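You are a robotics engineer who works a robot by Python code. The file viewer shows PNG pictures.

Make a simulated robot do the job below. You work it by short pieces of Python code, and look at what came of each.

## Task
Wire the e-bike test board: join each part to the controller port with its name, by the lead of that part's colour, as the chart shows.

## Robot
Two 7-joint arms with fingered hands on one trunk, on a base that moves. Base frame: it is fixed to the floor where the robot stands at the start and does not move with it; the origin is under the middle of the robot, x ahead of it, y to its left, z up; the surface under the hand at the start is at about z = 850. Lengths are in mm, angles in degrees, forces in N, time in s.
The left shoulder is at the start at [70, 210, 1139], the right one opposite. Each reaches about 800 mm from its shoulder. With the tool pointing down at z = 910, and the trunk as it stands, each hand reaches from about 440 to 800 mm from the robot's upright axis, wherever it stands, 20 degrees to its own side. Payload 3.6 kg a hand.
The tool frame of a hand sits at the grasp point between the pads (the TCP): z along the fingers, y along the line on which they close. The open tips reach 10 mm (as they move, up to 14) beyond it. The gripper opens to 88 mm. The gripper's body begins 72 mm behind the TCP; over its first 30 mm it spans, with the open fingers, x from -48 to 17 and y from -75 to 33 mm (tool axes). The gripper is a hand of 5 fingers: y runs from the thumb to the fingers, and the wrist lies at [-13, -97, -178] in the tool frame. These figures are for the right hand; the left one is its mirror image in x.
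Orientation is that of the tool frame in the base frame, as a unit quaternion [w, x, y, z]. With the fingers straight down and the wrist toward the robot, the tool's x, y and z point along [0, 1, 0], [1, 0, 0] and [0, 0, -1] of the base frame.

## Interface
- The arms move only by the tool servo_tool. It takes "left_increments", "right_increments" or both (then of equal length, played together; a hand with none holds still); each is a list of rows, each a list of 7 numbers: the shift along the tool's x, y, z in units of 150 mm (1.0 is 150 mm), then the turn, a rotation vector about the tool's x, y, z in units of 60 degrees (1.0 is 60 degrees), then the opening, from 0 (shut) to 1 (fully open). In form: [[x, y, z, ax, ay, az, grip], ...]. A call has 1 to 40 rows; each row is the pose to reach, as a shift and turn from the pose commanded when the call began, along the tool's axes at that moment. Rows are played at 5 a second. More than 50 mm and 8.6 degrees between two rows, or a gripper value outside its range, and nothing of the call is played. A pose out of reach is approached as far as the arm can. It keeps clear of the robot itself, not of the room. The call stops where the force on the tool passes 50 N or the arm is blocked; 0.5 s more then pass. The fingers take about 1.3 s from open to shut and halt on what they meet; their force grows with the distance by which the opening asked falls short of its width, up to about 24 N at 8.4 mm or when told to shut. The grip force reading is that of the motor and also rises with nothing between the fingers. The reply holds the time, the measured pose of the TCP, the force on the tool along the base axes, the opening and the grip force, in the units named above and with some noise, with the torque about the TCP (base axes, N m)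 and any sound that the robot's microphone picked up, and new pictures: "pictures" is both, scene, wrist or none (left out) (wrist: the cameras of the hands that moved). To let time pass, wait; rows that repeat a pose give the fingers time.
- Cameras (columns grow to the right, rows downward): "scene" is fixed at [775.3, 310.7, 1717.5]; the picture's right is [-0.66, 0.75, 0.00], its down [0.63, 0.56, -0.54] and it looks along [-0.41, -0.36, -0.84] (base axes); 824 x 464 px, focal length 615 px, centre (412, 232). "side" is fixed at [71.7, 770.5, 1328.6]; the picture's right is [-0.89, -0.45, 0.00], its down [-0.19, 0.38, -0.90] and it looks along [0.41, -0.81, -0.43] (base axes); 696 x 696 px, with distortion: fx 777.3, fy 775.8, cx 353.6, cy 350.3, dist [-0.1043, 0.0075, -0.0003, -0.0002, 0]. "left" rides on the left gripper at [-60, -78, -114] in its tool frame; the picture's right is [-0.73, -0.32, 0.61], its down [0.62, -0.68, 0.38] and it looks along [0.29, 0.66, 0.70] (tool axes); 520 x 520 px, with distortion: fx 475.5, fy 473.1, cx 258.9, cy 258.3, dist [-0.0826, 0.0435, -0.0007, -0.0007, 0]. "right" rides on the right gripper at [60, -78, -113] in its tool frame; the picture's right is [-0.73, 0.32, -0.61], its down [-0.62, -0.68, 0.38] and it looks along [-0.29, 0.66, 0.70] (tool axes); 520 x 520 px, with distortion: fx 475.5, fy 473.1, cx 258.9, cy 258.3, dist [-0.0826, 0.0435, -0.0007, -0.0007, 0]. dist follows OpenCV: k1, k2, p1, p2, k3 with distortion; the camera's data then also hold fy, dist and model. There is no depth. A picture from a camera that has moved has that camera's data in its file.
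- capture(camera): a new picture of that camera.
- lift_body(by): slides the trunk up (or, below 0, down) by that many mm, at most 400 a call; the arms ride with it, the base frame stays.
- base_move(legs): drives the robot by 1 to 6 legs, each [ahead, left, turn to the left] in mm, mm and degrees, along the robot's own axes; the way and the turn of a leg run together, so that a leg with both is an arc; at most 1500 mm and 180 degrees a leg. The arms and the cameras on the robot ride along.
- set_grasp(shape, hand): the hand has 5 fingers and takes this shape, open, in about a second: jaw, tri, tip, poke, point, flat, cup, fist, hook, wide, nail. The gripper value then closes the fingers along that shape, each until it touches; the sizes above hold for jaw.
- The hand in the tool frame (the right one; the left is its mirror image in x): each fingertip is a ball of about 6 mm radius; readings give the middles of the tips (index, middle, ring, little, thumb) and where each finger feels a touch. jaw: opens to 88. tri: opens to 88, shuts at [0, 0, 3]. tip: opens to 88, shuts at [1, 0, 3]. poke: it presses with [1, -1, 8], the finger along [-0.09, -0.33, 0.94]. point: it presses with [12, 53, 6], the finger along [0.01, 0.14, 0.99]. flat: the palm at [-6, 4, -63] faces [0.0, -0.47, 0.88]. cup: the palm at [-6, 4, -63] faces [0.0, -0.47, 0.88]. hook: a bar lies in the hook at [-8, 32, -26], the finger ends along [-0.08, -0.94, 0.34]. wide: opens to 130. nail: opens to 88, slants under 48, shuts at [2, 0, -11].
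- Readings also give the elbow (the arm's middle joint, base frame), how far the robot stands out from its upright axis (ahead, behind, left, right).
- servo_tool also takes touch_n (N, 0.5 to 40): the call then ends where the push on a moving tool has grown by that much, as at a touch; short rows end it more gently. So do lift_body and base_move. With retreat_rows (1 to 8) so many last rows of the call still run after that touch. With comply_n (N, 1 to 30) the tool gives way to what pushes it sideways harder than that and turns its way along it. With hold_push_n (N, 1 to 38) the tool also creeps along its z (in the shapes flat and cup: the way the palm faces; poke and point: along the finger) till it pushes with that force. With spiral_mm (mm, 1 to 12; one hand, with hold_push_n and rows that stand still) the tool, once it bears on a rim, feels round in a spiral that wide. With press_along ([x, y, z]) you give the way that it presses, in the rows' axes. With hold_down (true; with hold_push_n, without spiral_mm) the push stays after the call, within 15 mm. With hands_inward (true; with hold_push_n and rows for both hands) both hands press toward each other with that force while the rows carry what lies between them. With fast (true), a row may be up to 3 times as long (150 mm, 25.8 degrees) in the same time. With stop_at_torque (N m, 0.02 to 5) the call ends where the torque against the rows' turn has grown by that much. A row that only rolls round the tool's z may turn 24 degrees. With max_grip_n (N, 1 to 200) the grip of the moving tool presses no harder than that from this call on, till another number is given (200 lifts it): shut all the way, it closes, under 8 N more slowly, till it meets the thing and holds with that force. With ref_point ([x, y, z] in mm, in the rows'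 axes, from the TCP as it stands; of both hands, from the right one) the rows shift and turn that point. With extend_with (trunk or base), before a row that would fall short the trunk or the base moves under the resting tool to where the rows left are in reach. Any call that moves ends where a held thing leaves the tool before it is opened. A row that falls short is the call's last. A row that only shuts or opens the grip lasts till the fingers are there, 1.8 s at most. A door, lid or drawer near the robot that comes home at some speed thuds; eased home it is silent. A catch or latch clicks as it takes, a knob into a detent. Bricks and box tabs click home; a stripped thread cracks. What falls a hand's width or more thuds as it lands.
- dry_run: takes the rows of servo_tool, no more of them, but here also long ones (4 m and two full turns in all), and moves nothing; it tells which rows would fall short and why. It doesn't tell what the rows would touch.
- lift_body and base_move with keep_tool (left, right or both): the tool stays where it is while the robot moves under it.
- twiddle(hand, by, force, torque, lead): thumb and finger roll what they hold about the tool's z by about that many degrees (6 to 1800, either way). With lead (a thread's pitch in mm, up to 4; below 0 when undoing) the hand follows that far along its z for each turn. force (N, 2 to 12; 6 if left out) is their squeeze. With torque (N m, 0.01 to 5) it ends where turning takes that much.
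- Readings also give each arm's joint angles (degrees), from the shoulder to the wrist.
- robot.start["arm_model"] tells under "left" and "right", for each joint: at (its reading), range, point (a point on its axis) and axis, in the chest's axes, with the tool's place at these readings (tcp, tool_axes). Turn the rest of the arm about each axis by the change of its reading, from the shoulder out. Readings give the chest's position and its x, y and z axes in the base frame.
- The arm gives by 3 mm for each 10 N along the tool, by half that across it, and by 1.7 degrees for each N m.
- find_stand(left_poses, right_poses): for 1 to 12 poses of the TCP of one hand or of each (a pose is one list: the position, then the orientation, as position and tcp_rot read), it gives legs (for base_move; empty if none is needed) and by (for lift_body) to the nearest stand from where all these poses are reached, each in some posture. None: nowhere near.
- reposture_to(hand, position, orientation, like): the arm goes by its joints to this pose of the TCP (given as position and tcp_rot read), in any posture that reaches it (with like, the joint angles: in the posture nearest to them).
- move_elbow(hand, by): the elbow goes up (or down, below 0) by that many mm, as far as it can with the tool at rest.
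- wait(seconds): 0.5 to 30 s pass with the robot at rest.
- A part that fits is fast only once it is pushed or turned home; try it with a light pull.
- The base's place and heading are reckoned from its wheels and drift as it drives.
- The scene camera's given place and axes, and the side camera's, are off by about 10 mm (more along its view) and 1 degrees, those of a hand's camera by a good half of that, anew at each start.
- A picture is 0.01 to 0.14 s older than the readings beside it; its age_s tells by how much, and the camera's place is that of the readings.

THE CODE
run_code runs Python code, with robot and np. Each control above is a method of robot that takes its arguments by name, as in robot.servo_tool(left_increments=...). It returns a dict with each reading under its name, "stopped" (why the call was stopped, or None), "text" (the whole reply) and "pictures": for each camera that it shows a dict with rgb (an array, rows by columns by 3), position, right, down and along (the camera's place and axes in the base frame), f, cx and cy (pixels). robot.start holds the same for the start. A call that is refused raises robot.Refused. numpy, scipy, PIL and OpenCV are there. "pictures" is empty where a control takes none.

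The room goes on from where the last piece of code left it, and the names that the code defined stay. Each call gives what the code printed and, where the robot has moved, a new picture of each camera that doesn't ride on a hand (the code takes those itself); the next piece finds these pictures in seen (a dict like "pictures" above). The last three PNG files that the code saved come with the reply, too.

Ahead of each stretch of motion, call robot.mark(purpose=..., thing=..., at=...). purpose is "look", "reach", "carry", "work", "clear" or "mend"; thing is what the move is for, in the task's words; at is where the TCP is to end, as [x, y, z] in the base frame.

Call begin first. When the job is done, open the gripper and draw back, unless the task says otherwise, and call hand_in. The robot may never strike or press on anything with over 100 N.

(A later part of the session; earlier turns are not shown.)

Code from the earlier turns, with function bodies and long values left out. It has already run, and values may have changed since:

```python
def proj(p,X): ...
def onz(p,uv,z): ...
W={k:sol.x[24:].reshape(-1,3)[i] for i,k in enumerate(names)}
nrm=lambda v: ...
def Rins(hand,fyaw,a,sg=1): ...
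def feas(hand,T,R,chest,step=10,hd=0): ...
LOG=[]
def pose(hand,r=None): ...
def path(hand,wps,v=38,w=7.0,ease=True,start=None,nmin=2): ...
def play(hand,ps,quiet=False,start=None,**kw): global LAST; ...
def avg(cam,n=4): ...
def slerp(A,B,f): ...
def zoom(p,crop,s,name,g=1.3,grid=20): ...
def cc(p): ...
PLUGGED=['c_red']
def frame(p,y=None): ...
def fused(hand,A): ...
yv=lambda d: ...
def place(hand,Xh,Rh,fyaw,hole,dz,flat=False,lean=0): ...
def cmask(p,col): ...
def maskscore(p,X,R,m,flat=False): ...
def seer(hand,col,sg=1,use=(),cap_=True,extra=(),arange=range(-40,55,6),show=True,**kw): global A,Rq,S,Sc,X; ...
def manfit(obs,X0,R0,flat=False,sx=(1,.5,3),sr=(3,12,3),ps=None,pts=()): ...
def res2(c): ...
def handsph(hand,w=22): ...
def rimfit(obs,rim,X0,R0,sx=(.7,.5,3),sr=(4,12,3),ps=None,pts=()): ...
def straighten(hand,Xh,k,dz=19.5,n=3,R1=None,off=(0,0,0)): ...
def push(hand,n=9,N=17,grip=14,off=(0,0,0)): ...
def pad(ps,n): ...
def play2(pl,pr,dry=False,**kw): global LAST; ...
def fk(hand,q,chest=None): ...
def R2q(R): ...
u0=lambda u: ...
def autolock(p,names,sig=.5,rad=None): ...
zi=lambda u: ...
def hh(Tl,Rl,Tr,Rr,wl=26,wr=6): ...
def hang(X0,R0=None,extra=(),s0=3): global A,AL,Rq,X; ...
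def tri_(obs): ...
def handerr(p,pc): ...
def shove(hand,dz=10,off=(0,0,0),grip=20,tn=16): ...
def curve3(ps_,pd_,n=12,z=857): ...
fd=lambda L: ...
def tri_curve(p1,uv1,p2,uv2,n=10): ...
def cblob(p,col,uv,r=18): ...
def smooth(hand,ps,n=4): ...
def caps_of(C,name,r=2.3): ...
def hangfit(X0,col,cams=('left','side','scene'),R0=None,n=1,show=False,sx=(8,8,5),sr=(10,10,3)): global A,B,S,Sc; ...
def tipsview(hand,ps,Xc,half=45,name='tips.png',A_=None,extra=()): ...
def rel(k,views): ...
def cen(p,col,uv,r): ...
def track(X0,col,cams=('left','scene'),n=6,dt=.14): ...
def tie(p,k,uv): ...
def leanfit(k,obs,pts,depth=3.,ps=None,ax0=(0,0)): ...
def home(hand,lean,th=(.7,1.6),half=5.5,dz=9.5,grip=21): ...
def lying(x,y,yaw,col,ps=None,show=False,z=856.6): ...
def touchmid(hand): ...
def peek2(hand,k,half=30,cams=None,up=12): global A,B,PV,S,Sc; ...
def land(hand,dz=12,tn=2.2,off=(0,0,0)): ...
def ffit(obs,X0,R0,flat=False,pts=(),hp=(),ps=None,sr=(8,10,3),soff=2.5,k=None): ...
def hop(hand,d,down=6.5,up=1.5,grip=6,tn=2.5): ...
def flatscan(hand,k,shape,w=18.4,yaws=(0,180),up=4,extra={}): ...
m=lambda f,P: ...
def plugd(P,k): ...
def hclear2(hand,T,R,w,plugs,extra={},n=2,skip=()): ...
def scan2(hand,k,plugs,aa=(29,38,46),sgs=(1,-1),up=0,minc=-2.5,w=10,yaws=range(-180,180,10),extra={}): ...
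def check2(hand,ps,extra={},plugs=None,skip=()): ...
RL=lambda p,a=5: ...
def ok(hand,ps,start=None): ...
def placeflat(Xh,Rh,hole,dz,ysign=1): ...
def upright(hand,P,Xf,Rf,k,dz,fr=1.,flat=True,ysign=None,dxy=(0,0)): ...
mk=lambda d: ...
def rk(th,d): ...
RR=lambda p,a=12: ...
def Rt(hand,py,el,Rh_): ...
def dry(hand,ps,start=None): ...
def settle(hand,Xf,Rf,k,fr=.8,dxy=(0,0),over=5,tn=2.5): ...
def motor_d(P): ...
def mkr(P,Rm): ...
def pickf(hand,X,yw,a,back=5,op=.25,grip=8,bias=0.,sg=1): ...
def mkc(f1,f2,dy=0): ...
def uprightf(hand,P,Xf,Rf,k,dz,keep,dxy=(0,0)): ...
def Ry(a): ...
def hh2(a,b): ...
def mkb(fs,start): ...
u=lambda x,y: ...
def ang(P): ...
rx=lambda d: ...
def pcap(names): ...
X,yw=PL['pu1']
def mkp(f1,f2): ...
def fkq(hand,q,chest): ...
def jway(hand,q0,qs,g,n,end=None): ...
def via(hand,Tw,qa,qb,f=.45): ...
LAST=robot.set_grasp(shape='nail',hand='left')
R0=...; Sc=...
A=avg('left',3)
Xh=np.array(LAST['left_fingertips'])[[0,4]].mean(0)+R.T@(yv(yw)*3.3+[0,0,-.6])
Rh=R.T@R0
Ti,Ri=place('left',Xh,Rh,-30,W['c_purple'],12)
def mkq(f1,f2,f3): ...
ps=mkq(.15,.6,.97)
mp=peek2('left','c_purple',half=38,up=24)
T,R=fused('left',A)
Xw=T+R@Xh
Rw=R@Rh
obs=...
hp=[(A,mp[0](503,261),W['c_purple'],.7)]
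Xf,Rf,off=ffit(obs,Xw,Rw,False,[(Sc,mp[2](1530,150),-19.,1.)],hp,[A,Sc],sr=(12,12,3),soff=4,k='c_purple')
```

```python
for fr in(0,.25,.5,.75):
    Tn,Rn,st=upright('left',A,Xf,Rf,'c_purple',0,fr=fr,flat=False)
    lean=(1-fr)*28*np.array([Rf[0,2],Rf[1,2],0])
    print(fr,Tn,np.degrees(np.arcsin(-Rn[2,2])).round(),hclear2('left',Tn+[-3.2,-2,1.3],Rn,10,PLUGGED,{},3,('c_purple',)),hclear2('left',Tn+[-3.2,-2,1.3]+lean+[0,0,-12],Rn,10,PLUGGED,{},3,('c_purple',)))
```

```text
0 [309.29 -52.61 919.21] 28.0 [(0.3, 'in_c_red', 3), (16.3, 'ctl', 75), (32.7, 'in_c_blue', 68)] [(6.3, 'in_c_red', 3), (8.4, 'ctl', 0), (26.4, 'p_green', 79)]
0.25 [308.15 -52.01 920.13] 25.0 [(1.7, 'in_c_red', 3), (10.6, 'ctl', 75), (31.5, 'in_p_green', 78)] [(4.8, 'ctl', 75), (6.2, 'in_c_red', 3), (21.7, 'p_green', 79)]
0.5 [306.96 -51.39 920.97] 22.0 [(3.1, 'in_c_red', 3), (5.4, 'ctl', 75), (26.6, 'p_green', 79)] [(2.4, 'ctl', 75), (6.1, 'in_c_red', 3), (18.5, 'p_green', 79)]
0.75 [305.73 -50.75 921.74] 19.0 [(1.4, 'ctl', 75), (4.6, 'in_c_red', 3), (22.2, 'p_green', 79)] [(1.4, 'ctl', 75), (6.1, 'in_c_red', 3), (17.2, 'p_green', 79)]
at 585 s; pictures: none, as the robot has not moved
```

```python
Tn,Rn,st=upright('left',A,Xf,Rf,'c_purple',0,fr=.3,flat=False)
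Xh,Rh=st[1].T@(Xf-off-st[0]),st[1].T@Rf; OFF=off
ps=[(st[0]+(Tn+[0,0,6]-st[0])*.4,slerp(st[1],Rn,.4),0),(st[0]+(Tn+[0,0,6]-st[0])*.85,slerp(st[1],Rn,.85),0),(Tn+[0,0,4],Rn,0),(Tn+[0,0,1],Rn,0),(Tn+[0,0,-2],Rn,0),(Tn+[0,0,-5],Rn,0)]
play('left',ps,start=st,touch_n=2.5,max_grip_n=7); print('from level',(pose('left')[0]-Tn).round(1),LAST['left_fingertips'])
mp=peek2('left','c_purple',half=30,up=14,cams=('left','scene'))
```

```text
t 587.1 left pos [306.3, -53.8, 917.0] F [-0.6, -0.9, -0.9] M [-0.03, -0.03, 0.03] w 8.3 gf 4.9 q [8.9, 34.3, -74.3, 102.3, -23.2, -1.6, -32.8] chest 1384.4 stopped stopped in row 6 (left hand): the force on the tool changed by as much as was asked; the commanded pose now lies on the row's line, as far along as the tool got
   > left_touch: [[-2.9, 4.7, -11.6], -, -, -, [-1.8, -8.0, -11.4]]
   > left joints allow a turn about the tool's z of: [110.0, -130.0]
   > stopped in row 6 (left hand): the force on the tool changed by as much as was asked; the commanded pose now lies on the row's line, as far along as the tool got
from level [-1.6 -1.9 -3.3] [[-3.3, 9.2, -10.6], [7.0, -2.9, -45.7], [20.8, -4.0, -52.0], [31.3, -6.1, -57.2], [-1.9, -12.0, -11.0]]
left c_teal [314.  60.] left c_red [366. 137.] left c_purple [443. 249.] left c_white [570. 435.] scene c_red [640. 191.] scene c_purple [922. 395.] scene c_white [1210.  607.]
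at 587 s; pictures: scene, side, peek.png
```

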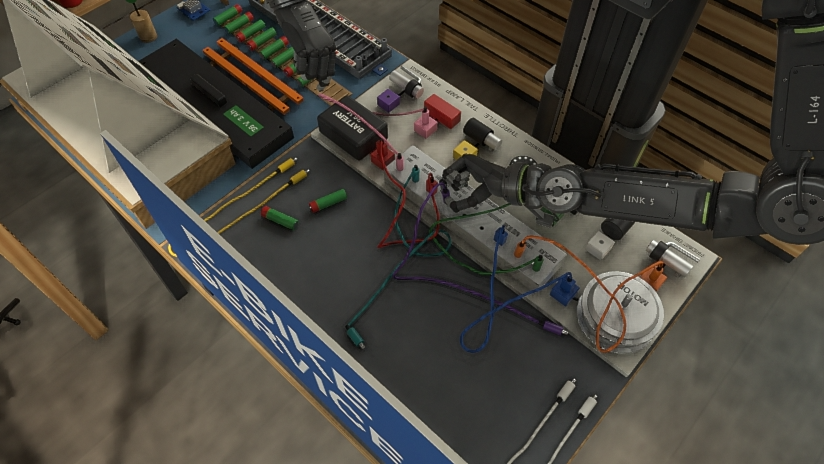

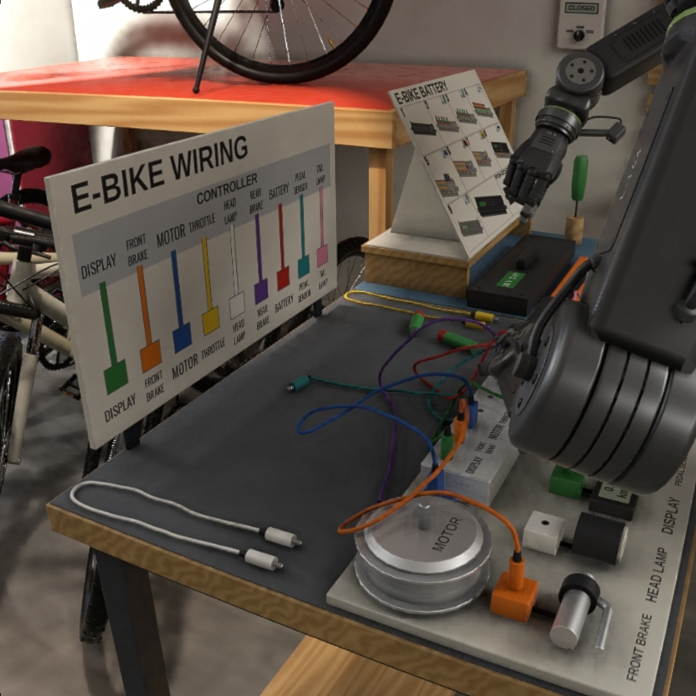

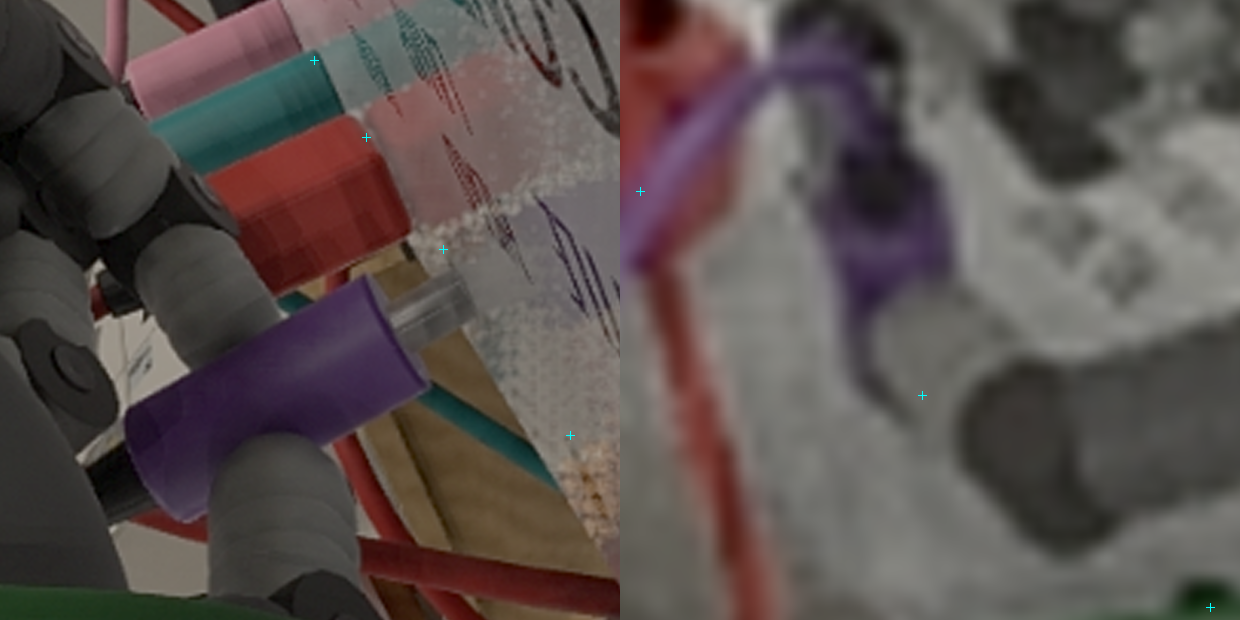

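```python
T,R=fused('left',A); Xw=T+OFF+R@Xh; Rw=R@Rh
obs=[(A,'b',[mp[0](*p) for p in [(130,409),(190,374),(285,319),(360,276),(429,387),(370,419),(322,448),(197,521)]]),
     (A,'p',[mp[0](*p) for p in [(392,301),(440,273),(422,349),(470,321)]]),
     (Sc,'b',[mp[1](*p) for p in [(822,215),(833,300),(850,370),(950,215),(956,270)]])]
hp=[(A,mp[0](462,293),W['c_purple'],1.5)]
Xf,Rf,off=ffit(obs,Xw,Rw,False,[(Sc,mp[1](878,188),-18.,.7)],hp,[A,Sc],sr=(12,12,3),soff=5,k='c_purple')
print('tips in plug frame',(T+off+np.array(LAST['left_fingertips'])[[0,4]]@R.T-Xf)@Rf)
```

```text
ffit [ 0.   1.3 -1.  -0.1  0.2 -0.  -6.2  2.1  0.2] res [ 0.2  0.2  0.2 -0.  -0.2 -0.9 -0.2  0.7 -0.8 -0.7 -0.1 -0.2 -0.9 -0.3 -0.9 -0.9 -1.3  0.1 -1.2 -0.2 -0.1] axis [-0.14  0.07 -0.99]
   ball-hole [ 0.3 -0.5 -0.2] centre [ 3.3 -1.9 20.8]
tips in plug frame [[-4.95 11.94 -1.15]
 [-5.72 -9.23 -2.84]]
at 587 s; pictures: fit.png
```

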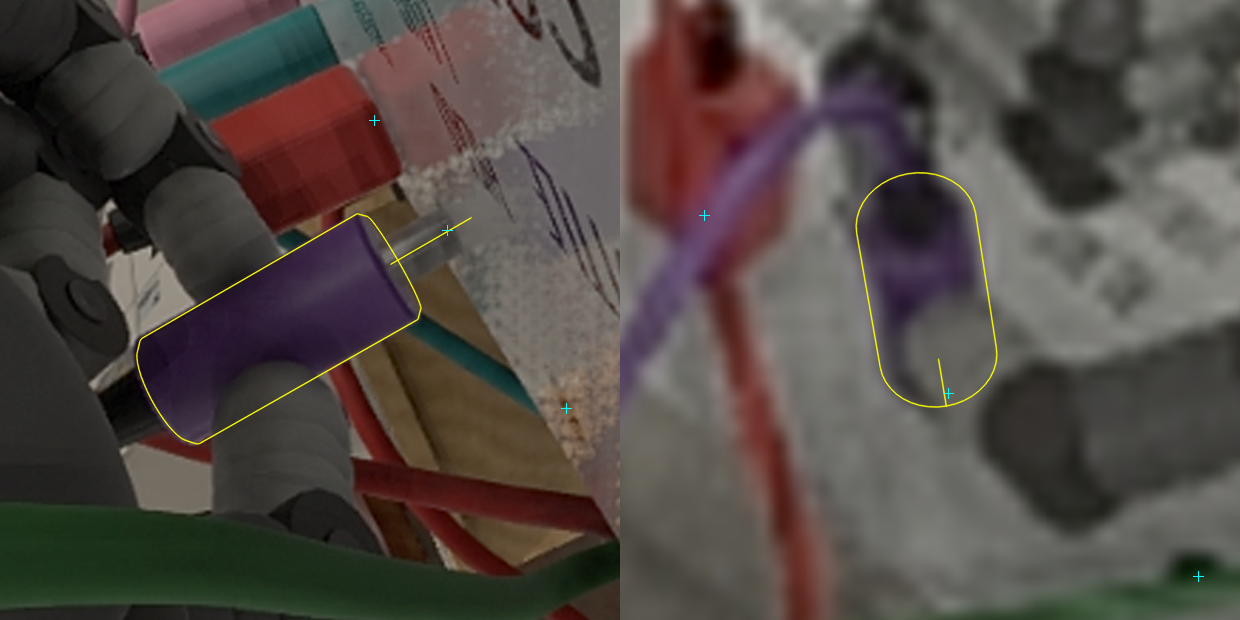

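```python
robot.mark(purpose='work',thing='press purple plug into the REAR BRAKE port',at=[float(v) for v in pose('left')[0]+[-3,2,-9]])
print(home('left',(3.5,-1.8)))
mp=peek2('left','c_purple',half=30,up=14,cams=('left','scene'))
```

```text
t 588.5 left pos [302.7, -50.2, 912.7] F [0.5, -0.7, 4.1] M [-0.01, 0.03, 0.0] w 7.8 gf 7.1 q [7.5, 34.2, -73.2, 101.4, -23.7, -0.3, -33.3] chest 1383.9 stopped None
   > left_touch: [[-4.2, 4.8, -10.9], -, -, -, [-0.9, -7.1, -11.9]]
   > left joints allow a turn about the tool's z of: [110.0, -130.0]
t 589.5 left pos [303.3, -50.8, 907.2] F [1.3, -2.5, 15.2] M [0.02, 0.14, 0.0] w 6.0 gf 21.3 q [6.9, 33.5, -72.4, 99.8, -24.0, 1.2, -33.5] chest 1384.2 stopped None
   > left_touch: [[-4.0, 6.1, -9.2], -, -, -, [-0.6, -6.0, -11.4]]
   > left joints allow a turn about the tool's z of: [110.0, -130.0]
[[-2.9, 8.1, -11.6], [6.9, -2.5, -49.2], [21.7, -3.5, -54.6], [30.1, -5.7, -59.2], [1.0, -8.9, -13.1]]
False
left c_teal [347.  38.] left c_red [386. 124.] left c_purple [443. 250.] left c_white [537. 455.] scene c_red [640. 191.] scene c_purple [922. 395.] scene c_white [1210.  607.]
at 590 s; pictures: scene, side, peek.png
```

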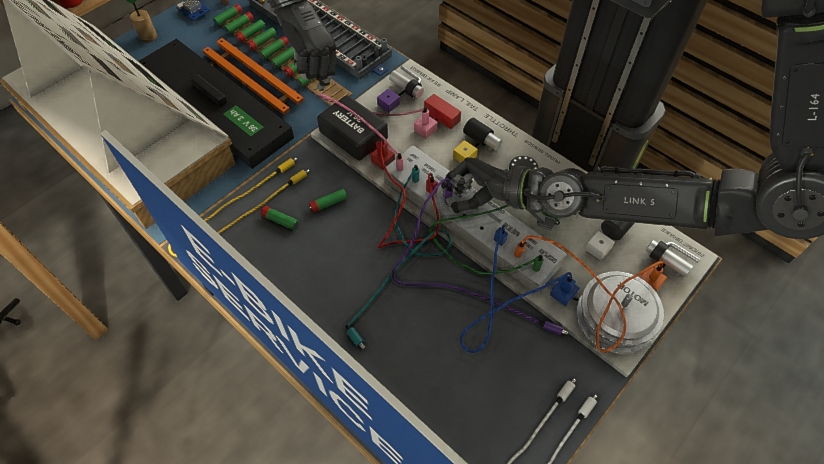

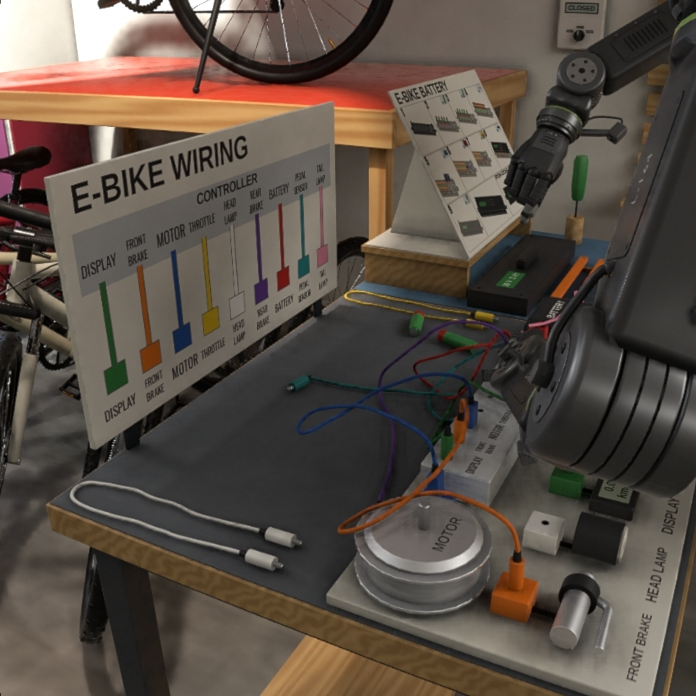

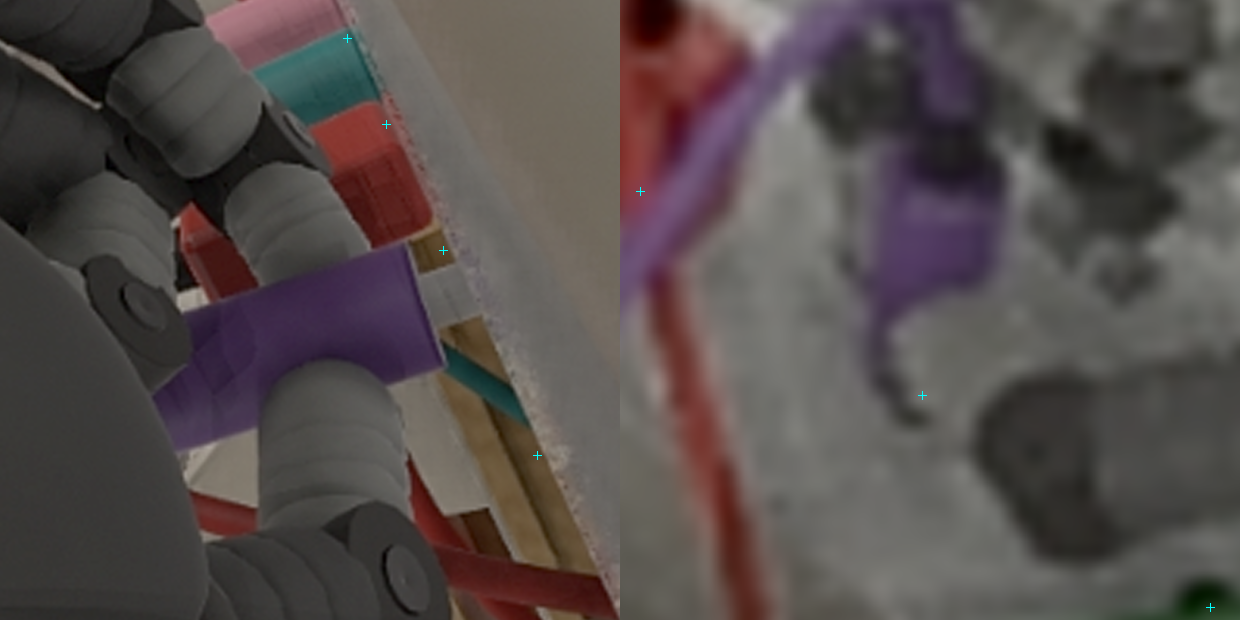

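```python
T,R=fused('left',A); Rw=frame(np.array([0,0,-1.]),R[:,1]); Xw=W['c_purple']+[0,0,19]
obs=[(A,'b',[mp[0](*p) for p in [(195,309),(260,286),(340,263),(404,244),(442,369),(395,383),(250,427),(182,448)]]),
     (A,'p',[mp[0](*p) for p in [(425,274),(455,265),(445,328),(475,318)]]),
     (Sc,'b',[mp[1](*p) for p in [(880,170),(872,260),(868,350),(1005,190),(995,260)]])]
hp=[(A,mp[0](472,290),W['c_purple'],.8)]
Xf,Rf,off=ffit(obs,Xw,Rw,False,[(Sc,mp[1](955,158),-18.,.7),(Sc,proj(cc(Sc),W['c_purple']),19,.7)],hp,[A,Sc],sr=(12,12,3),soff=5,k='c_purple')
print('tips in plug frame',(T+off+np.array(LAST['left_fingertips'])[[0,4]]@R.T-Xf)@Rf)
```

```text
ffit [-1.9 -1.1 -1.   6.6  2.5  0.  -7.3  3.6  0.9] res [-0.4  0.9 -0.1 -0.6  0.4  0.1 -0.4  0.1 -0.1 -0.3 -0.4 -0.6 -0.6 -0.4 -0.9 -1.1 -1.7 -0.6 -1.9  0.3  0.6 -0.1 -0.1] axis [ 0.09  0.08 -0.99]
   ball-hole [ 0.1  0.6 -3.1] centre [-1.9 -1.1 18. ]
tips in plug frame [[-6.66  7.44  2.83]
 [-6.29 -9.94  0.73]]
at 590 s; pictures: fit.png
```

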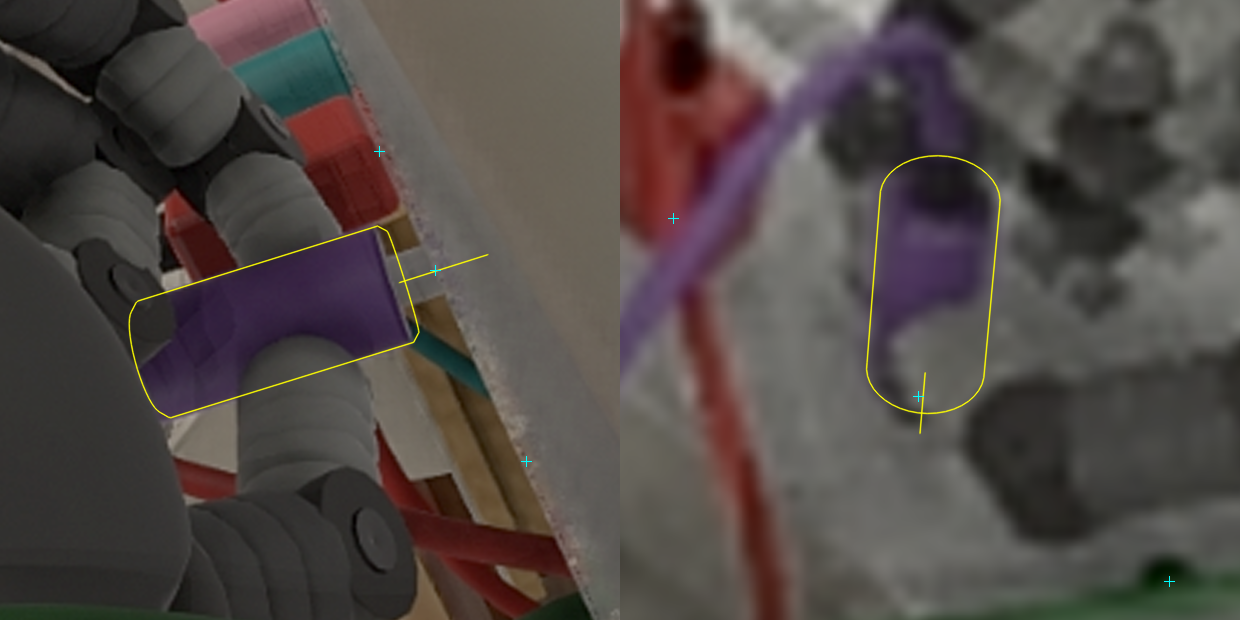

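```python
T,R=pose('left')
r=play('left',[(T+[.8,.5,3],R,0),(T+[2,1.5,3],R,0),(T+[2.2,1.9,0],R,0),(T+[2.4,2.4,-4.5],R,0)],max_grip_n=22); print(LAST['left_fingertips'])
mp=peek2('left','c_purple',half=30,up=14,cams=('left','scene'))
```

```text
t 590.8 left pos [305.9, -48.9, 902.3] F [0.7, -4.8, 16.7] M [0.04, 0.2, 0.05] w 5.5 gf 21.9 q [6.7, 33.3, -71.9, 98.6, -24.1, 2.3, -33.6] chest 1384.2 stopped None
   > left_touch: [[-2.9, 6.6, -9.7], -, -, -, [-2.3, -5.8, -11.0]]
   > left joints allow a turn about the tool's z of: [110.0, -140.0]
   > heard: snap
[[-2.8, 7.6, -10.0], [6.9, -2.5, -49.2], [21.7, -3.5, -54.6], [30.1, -5.7, -59.2], [-0.9, -9.0, -13.3]]
left c_teal [363.  38.] left c_red [396. 125.] left c_purple [443. 250.] left c_white [521. 453.] scene c_red [640. 191.] scene c_purple [922. 395.] scene c_white [1210.  607.]
at 591 s; pictures: scene, side, peek.png
```

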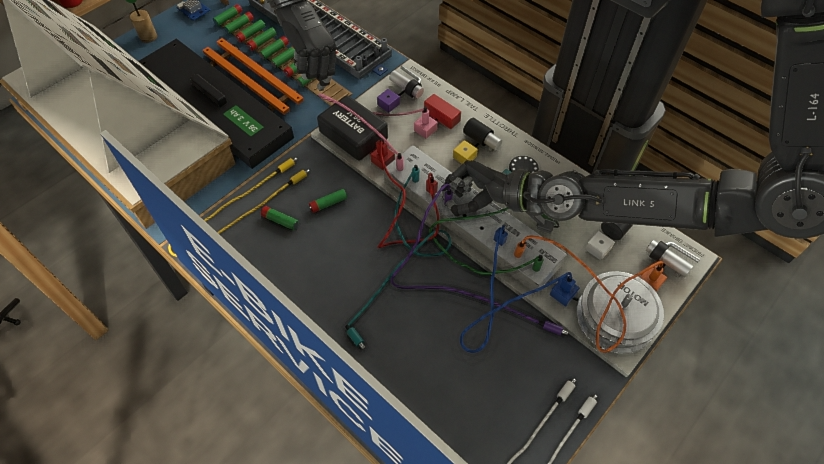

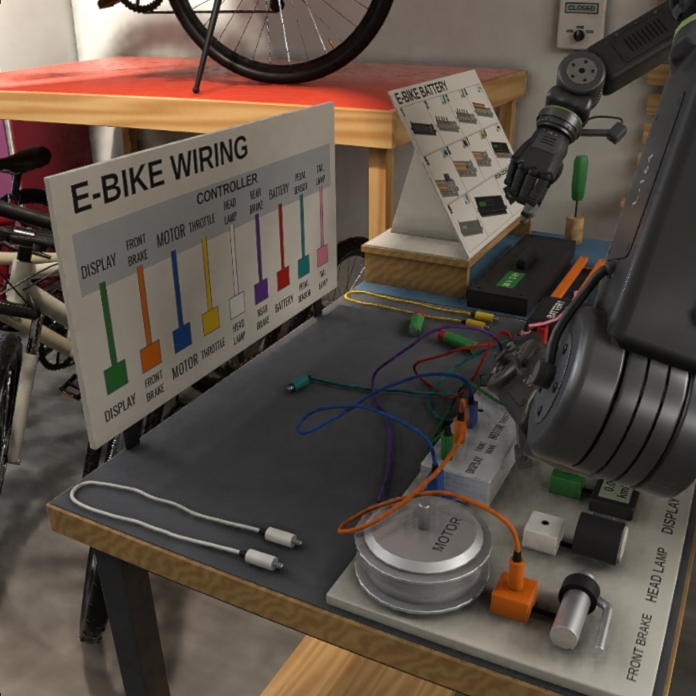

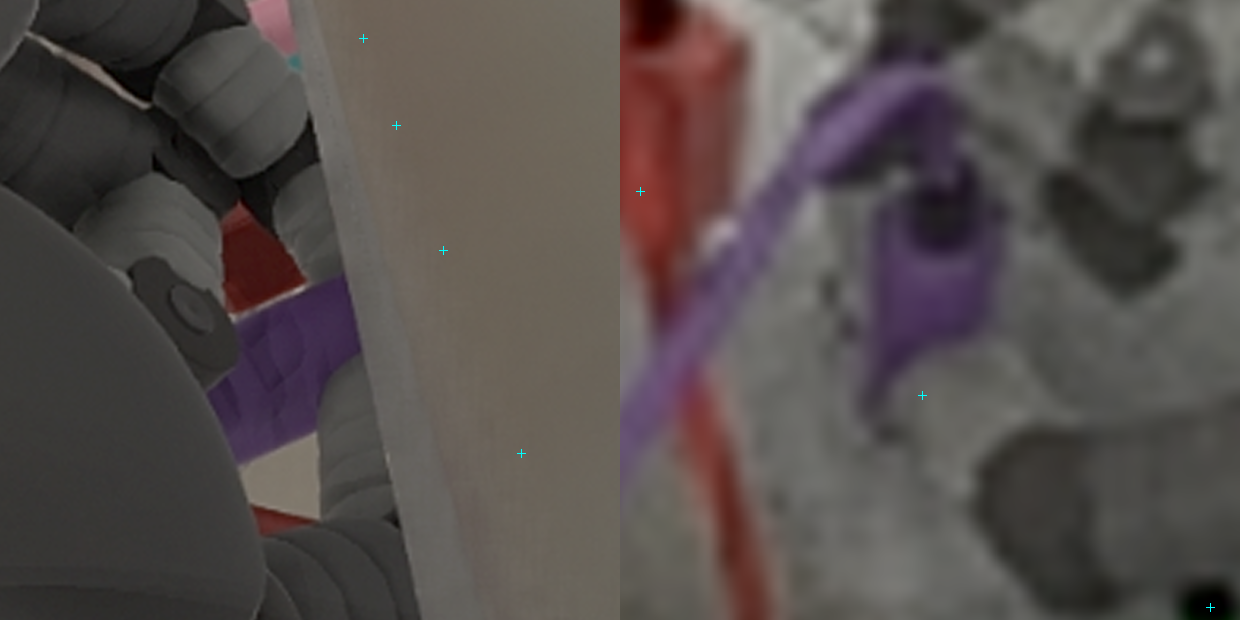

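```python
PLUGGED.append('c_purple')
T,R=pose('left'); f=nrm(R[:,2]*[1,1,0])
robot.mark(purpose='clear',thing='purple plug in the REAR BRAKE port',at=[float(v) for v in T-f*20+[0,5,100]])
play('left',[(T+[0,-1.2,4],R,0),(T+[0,-1.5,5.5],R,.14),(T+[0,-1.5,6]-f*1,R,.2),(T+[0,-1.5,12]-f*5,R,.2),(T+[0,-1,30]-f*12,R,.2),(T+[0,2,62]-f*18,R,.2),(T+[0,6,100]-f*20,R,.2)],max_grip_n=8)
Sc=avg('scene',8); S=avg('side',8); A=avg('left',2)
mC=zoom(Sc,(360,150,600,370),6,'c.png'); mS=zoom(S,(270,290,530,530),5,'b.png')
```

```text
t 592.7 left pos [290.0, -29.1, 996.5] F [-0.2, 0.7, -0.1] M [-0.01, 0.02, 0.02] w 18.5 gf 0.0 q [14.5, 45.4, -79.9, 122.8, -19.0, -13.3, -31.8] chest 1383.5 stopped None
   > left joints allow a turn about the tool's z of: [110.0, -120.0]
at 593 s; pictures: scene, side, c.png, b.png
```

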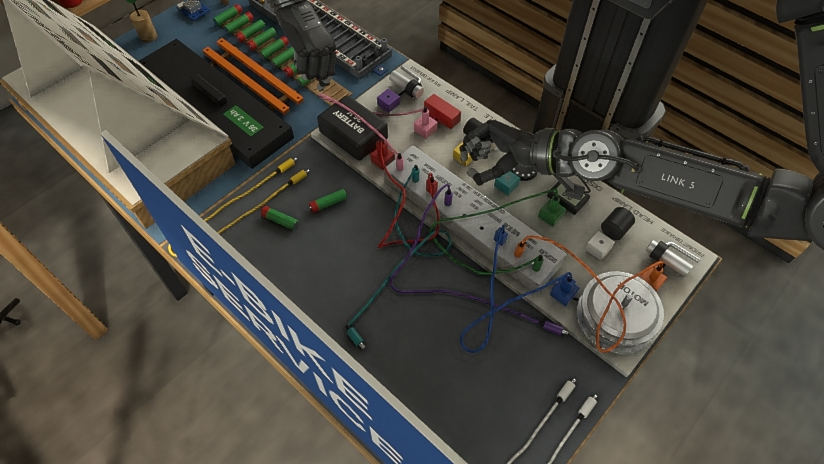

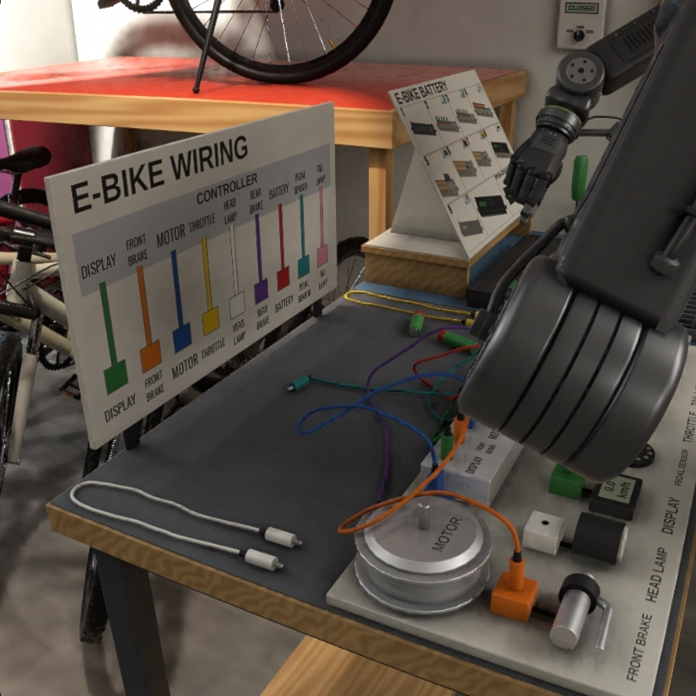

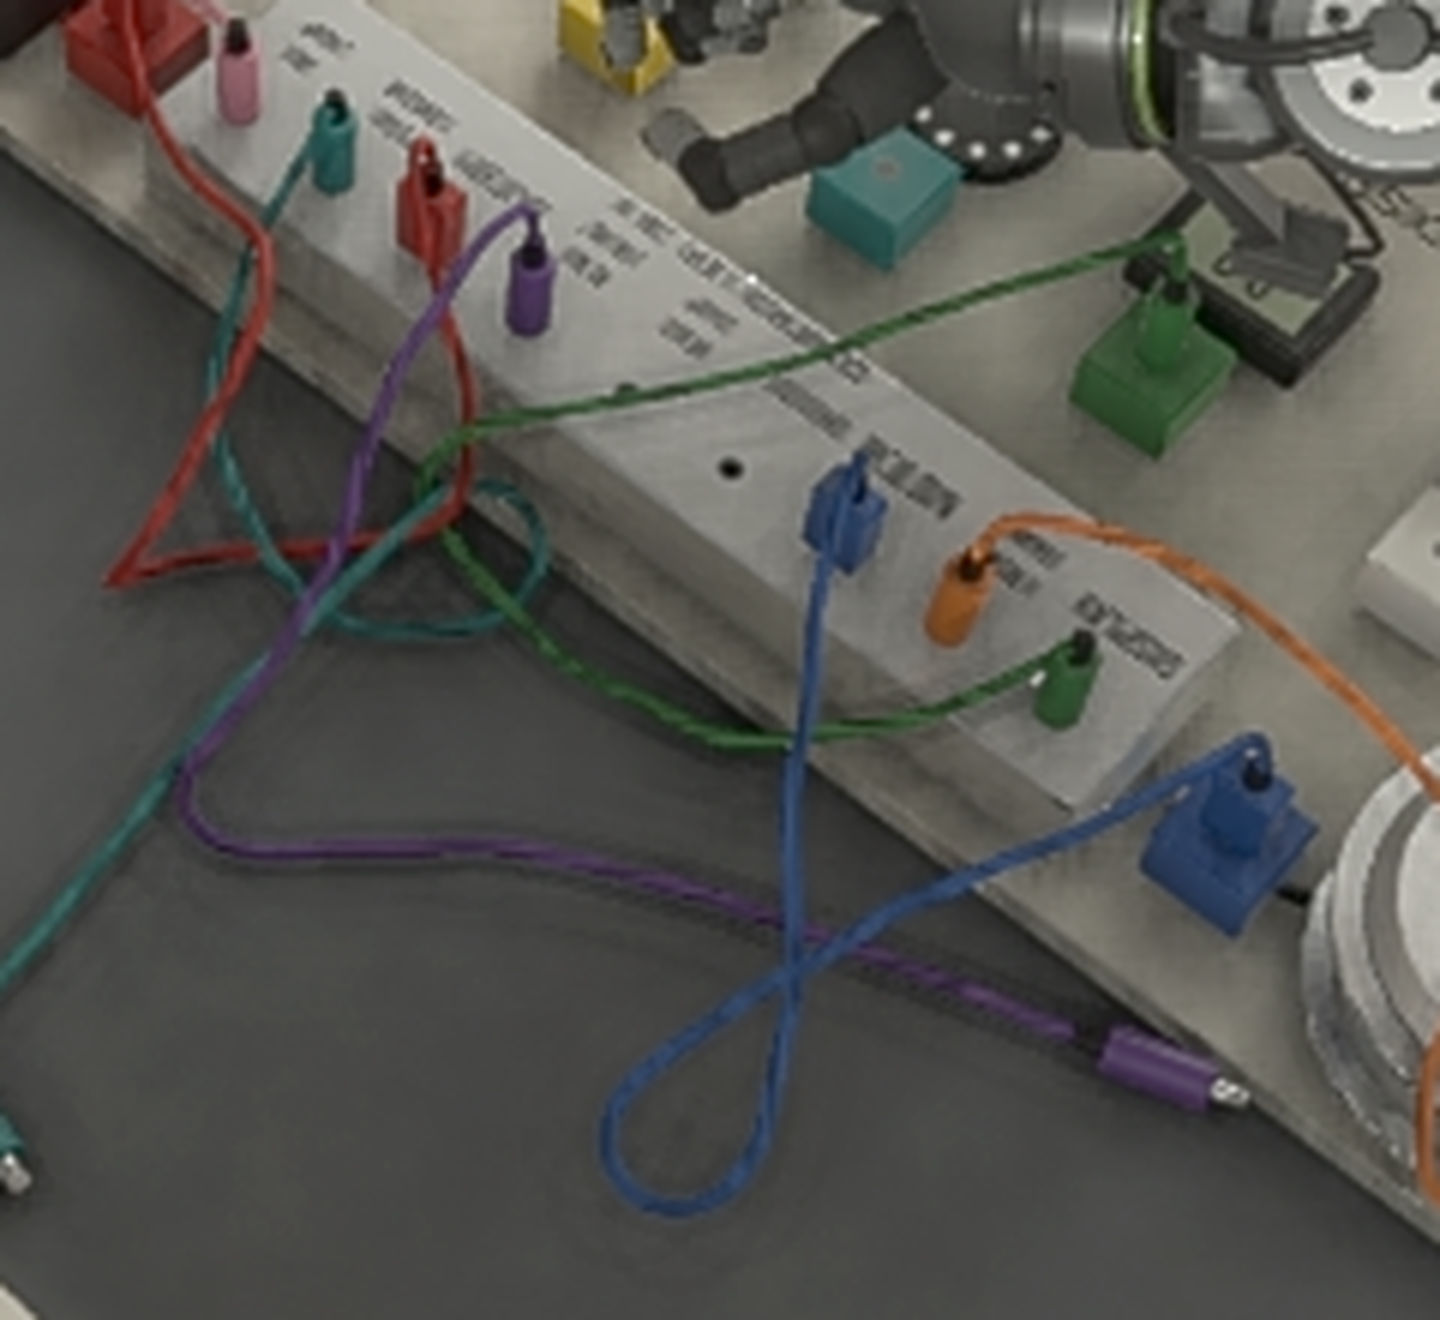

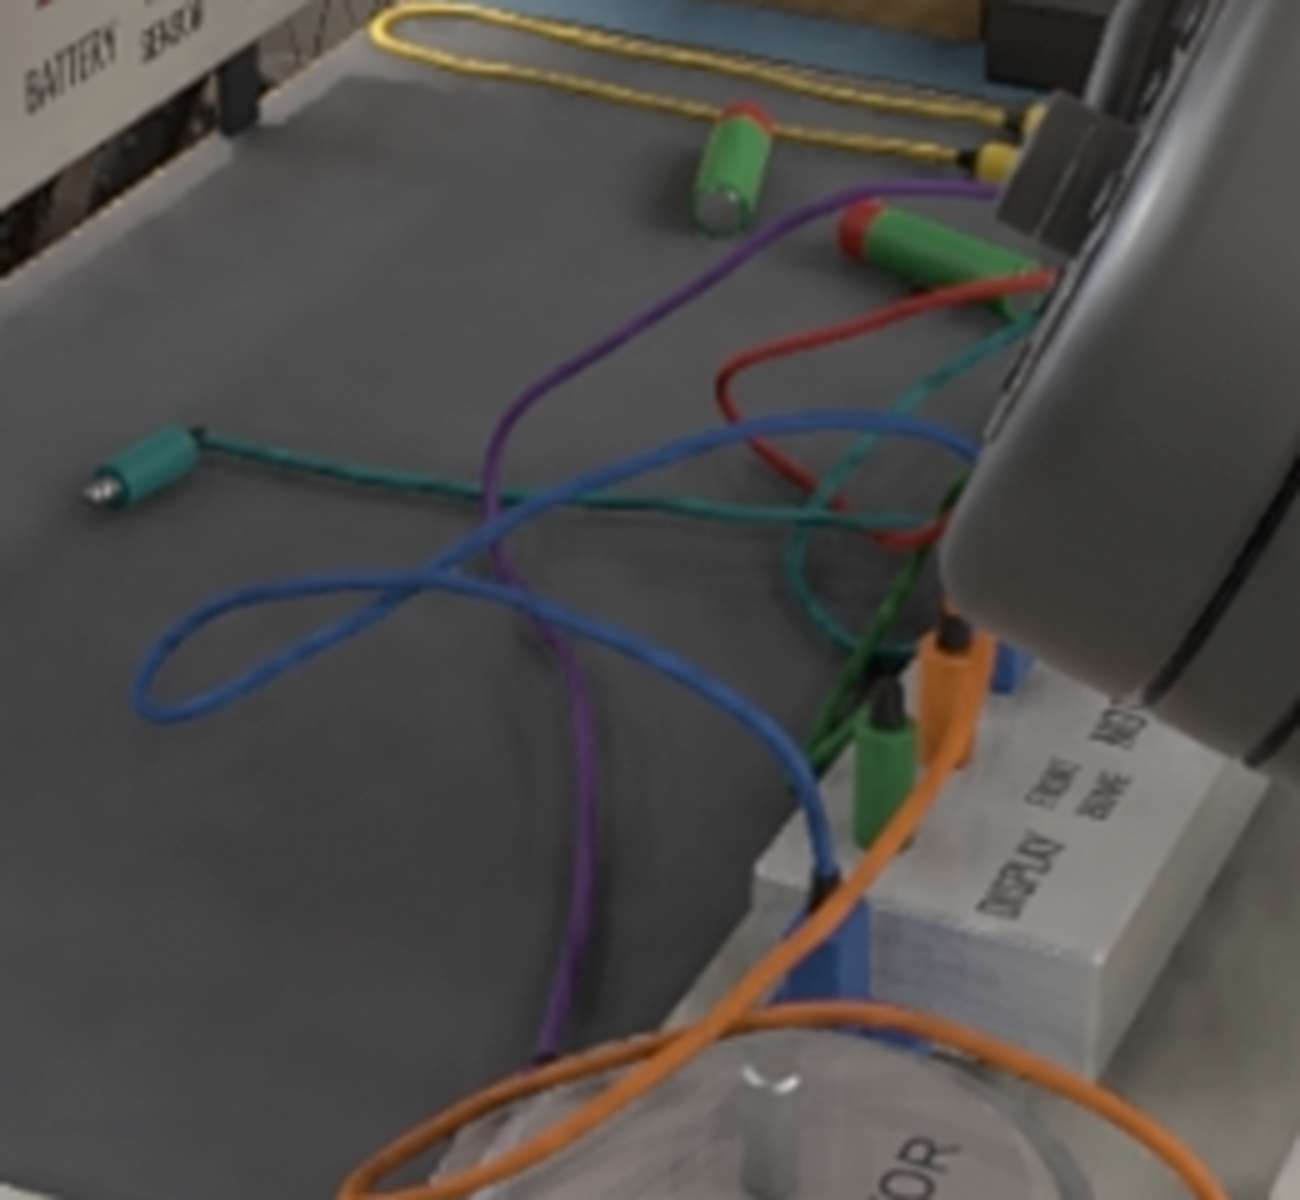

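```python
P=onz(cc(Sc),mC(1160,1072),856.5); Xp,yp=lying(P[0],P[1],115,'purple',ps=[Sc],show=True); print(Xp,yp)
bl=[(858,455),(845,500),(822,570),(805,680),(793,800),(793,920),(792,1000),(778,1080),(762,1150),(725,1197),(675,1210),(625,1185),(607,1135),(625,1085),(700,1025),(790,972),(900,912),(1020,855),(1130,800),(1220,755),(1255,738)]
bs=[(975,455),(900,422),(820,418),(740,432),(650,460),(560,500),(490,540),(430,580),(370,612),(300,655),(220,700),(165,718),(140,695),(160,650),(220,605),(300,585),(400,578),(470,587),(560,615),(660,665),(750,720),(805,790),(825,870)]
pc=[(530,210),(495,220),(460,270),(420,335),(385,400),(360,480),(340,550),(305,610),(260,685),(215,740),(185,785),(195,825),(240,852),(350,852),(480,848),(600,868),(750,912),(900,965),(1070,1032)]
psd=[(995,190),(900,187),(840,197),(780,228),(700,285),(620,340),(550,385),(510,415),(492,460),(492,520),(505,575),(545,625),(575,680),(588,760),(585,880),(570,980),(548,1055)]
```

```text
autofit [ 0.    1.2  -0.92  6.57 -0.44 -0.22] n [24] medres 0.39 X [339.   209.61 856.6 ] axis [-0.32  0.95  0.01] tip [331.41 232.37 856.79]
[339.   209.61 856.6 ] 108.43082058249747
at 593 s; pictures: fit.png
```

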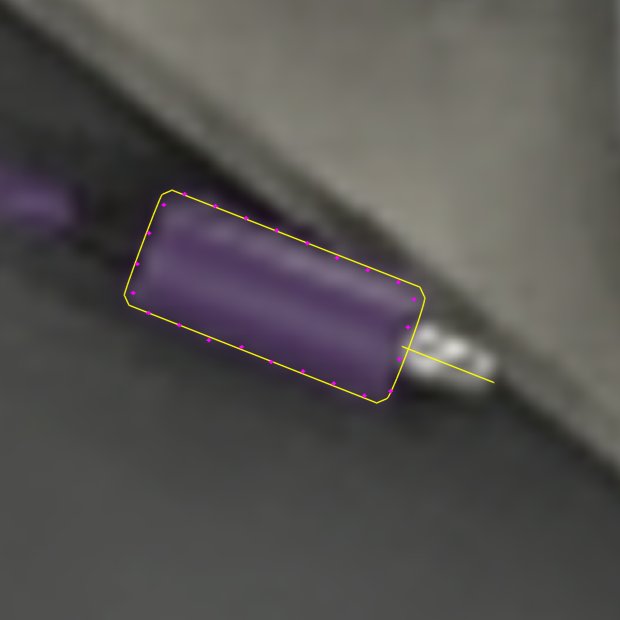

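```python
PC=tri_curve(S,[mS(*p) for p in psd],Sc,[mC(*p) for p in pc],n=22); print(PC.round(1))
B1=tri_curve(S,[mS(*p) for p in bs[:13]],Sc,[mC(*p) for p in bl[:12]],n=10); B2=tri_curve(S,[mS(*p) for p in bs[12:]],Sc,[mC(*p) for p in bl[11:]],n=10); print(B1.round(),B2.round())
print(np.cumsum(np.linalg.norm(np.diff(PC[:,:3],axis=0),axis=1)).round())
```

```text
[[335.5 -36.6 966.1   0.6]
 [349.  -33.2 965.1   0.3]
 [362.3 -29.7 963.3   0.5]
 [375.6 -26.6 957.6   0.5]
 [386.4 -22.1 949.9   0.1]
 [397.1 -18.  940.2   0.6]
 [408.4 -15.4 929.8   0.6]
 [420.4 -14.9 918.7   0.3]
 [433.4 -14.5 907.1   0.2]
 [447.7 -17.1 893.6   0.5]
 [457.6 -18.6 877.6   0.7]
 [457.8 -15.1 862.6   0.4]
 [429.7  37.7 879.    0. ]
 [424.5  31.8 863.6   0. ]
 [413.8  36.2 854.9   0. ]
 [398.4  58.7 856.    0.1]
 [386.5  80.  855.2   0. ]
 [376.5 102.1 855.1   0.2]
 [368.  121.5 853.5   0.1]
 [359.8 143.9 854.5   0.2]
 [353.1 163.7 854.3   0.1]
 [346.8 184.8 855.8   0. ]]
[[302.  68. 952.   0.]
 [321.  77. 959.   0.]
 [341.  86. 958.   0.]
 [359.  97. 953.   0.]
 [376. 109. 945.   0.]
 [391. 121. 935.   0.]
 [405. 134. 925.   0.]
 [421. 146. 914.   0.]
 [438. 155. 902.   0.]
 [460. 156. 896.   0.]] [[468. 138. 886.   5.]
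 [462. 127. 899.   0.]
 [438. 129. 915.   0.]
 [407. 143. 932.   0.]
 [377. 158. 945.   0.]
 [352. 170. 951.   0.]
 [329. 178. 951.   0.]
 [309. 184. 949.   0.]
 [296. 184. 937.   0.]
 [292. 177. 913.   0.]]
[ 14.  28.  43.  57.  72.  87. 104. 121. 141. 160. 175. 237. 254. 269. 296. 321. 345. 366. 390. 411. 433.]
at 593 s; pictures: none, as the robot has not moved
```

```python
PC2=tri_curve(S,[mS(*p) for p in psd[5:10]],Sc,[mC(*p) for p in pc[5:14]],n=14); print(PC2.round(1))
ch=LAST['chest position']; Hc=np.array([454.5,-18.2,884.])
q0=np.array(LAST['left_joint angles']); TL,RLc=pose('left')
for h in(0,15,30):
  for pit in(90,100,110):
    Rc=Rins('left',h,pit); Tc=Hc-Rc@np.array([-2.3,-2.5,-11.]); H2=Tc+np.array([400,-100,1075])-Hc
    p1=smooth('left',path('left',[((380,-20,1010),slerp(RLc,Rc,.6),.25),(Tc-Rc[:,2]*45,Rc,.25),(Tc,Rc,.25),(Tc+[-5,-50,50],Rc,0),(H2,Rc,0)],v=28,w=6.5),2)
    print(h,pit,round(feas('left',Tc,Rc,ch,15)[0]),round(feas('left',H2,Rc,ch,15)[0]),len(p1),dry('left',p1)[:120])
```

```text
[[422.9 -14.9 916.4   0. ]
 [427.  -14.8 912.8   0.1]
 [431.1 -14.6 909.1   0.1]
 [435.5 -14.9 905.2   0. ]
 [440.1 -15.6 901.    0.2]
 [444.9 -16.6 896.4   0. ]
 [449.3 -17.4 891.9   0. ]
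 [453.7 -17.7 887.6   0.1]
 [456.5 -18.8 881.7   0.1]
 [457.9 -18.  876.9   0.2]
 [458.6 -16.1 872.4   0.1]
 [458.3 -15.7 867.3   0.1]
 [457.6 -14.2 862.7   0. ]
 [455.6 -10.3 859.6   0. ]]
0 90 40 39 23 every row is in reach
0 100 35 36 25 every row is in reach
0 110 25 35 26 every row is in reach
15 90 43 37 25 every row is in reach
15 100 40 40 26 every row is in reach
15 110 36 41 27 every row is in reach
30 90 45 33 26 every row is in reach
30 100 44 38 27 every row is in reach
30 110 42 43 28 every row is in reach
at 593 s; pictures: scene, side
```

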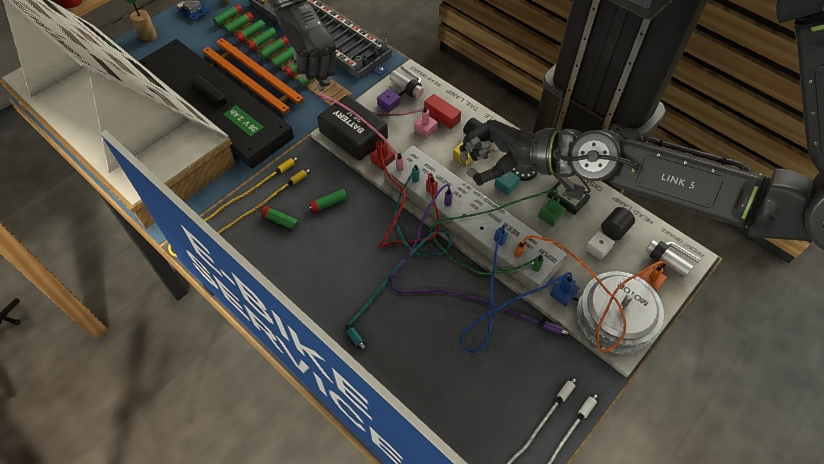

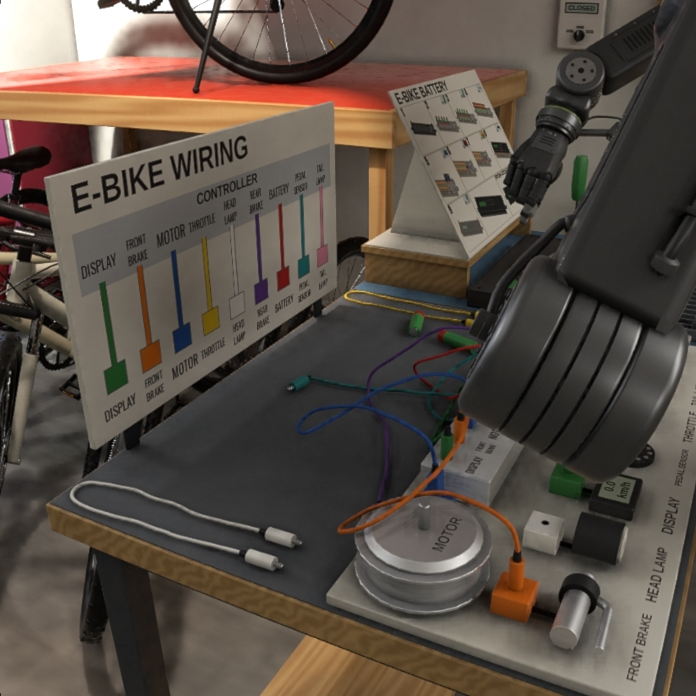

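```python
Hc=np.array([454.,-17.9,886.5]); Rc=Rins('left',12,102); PCn=np.array([-2.2,-2.0,-11.3]); Tc=Hc-Rc@PCn
ps=smooth('left',path('left',[((380,-20,1012),slerp(RLc,Rc,.6),.28),(Tc-Rc[:,2]*70,Rc,.28),(Tc-Rc[:,2]*16,Rc,.28)],v=28,w=6.5),2)
if ok('left',ps):
    robot.mark(purpose='reach',thing='purple lead, by its cord',at=[float(v) for v in Tc])
    play('left',ps); A=avg('left',3); S=avg('side',6); Sc=avg('scene',6)
    mp=tipsview('left',[A,S,Sc],Hc+[0,0,8],half=45,A_=A,extra=list(PC2[::2,:3]))
    print([ (l['time'],l['left_gripper_width'],l['left_fingertips'][0],l['left_fingertips'][4]) for l in LOG if l.get('left_shape')=='nail' and l['left_gripper_width']<4][:3])
```

```text
every row is in reach
t 597.5 left pos [457.1, -19.7, 891.0] F [-0.8, -0.2, 0.0] M [0.01, 0.0, 0.01] w 24.3 gf 0.1 q [50.1, 18.2, -86.2, 64.6, 96.1, -42.2, -45.6] chest 1383.4 stopped None
   > left joints allow a turn about the tool's z of: [40.0, -10.0]
[(190.9, 0.1, [-3.1, 3.9, -11.7], [-1.6, -6.0, -12.5]), (212.9, 0.0, [-4.3, 1.2, -10.9], [-4.7, -4.6, -11.8]), (235.4, 0.0, [-3.9, 2.3, -8.8], [-0.6, -6.0, -9.7])]
at 598 s; pictures: scene, side, tips.png
```

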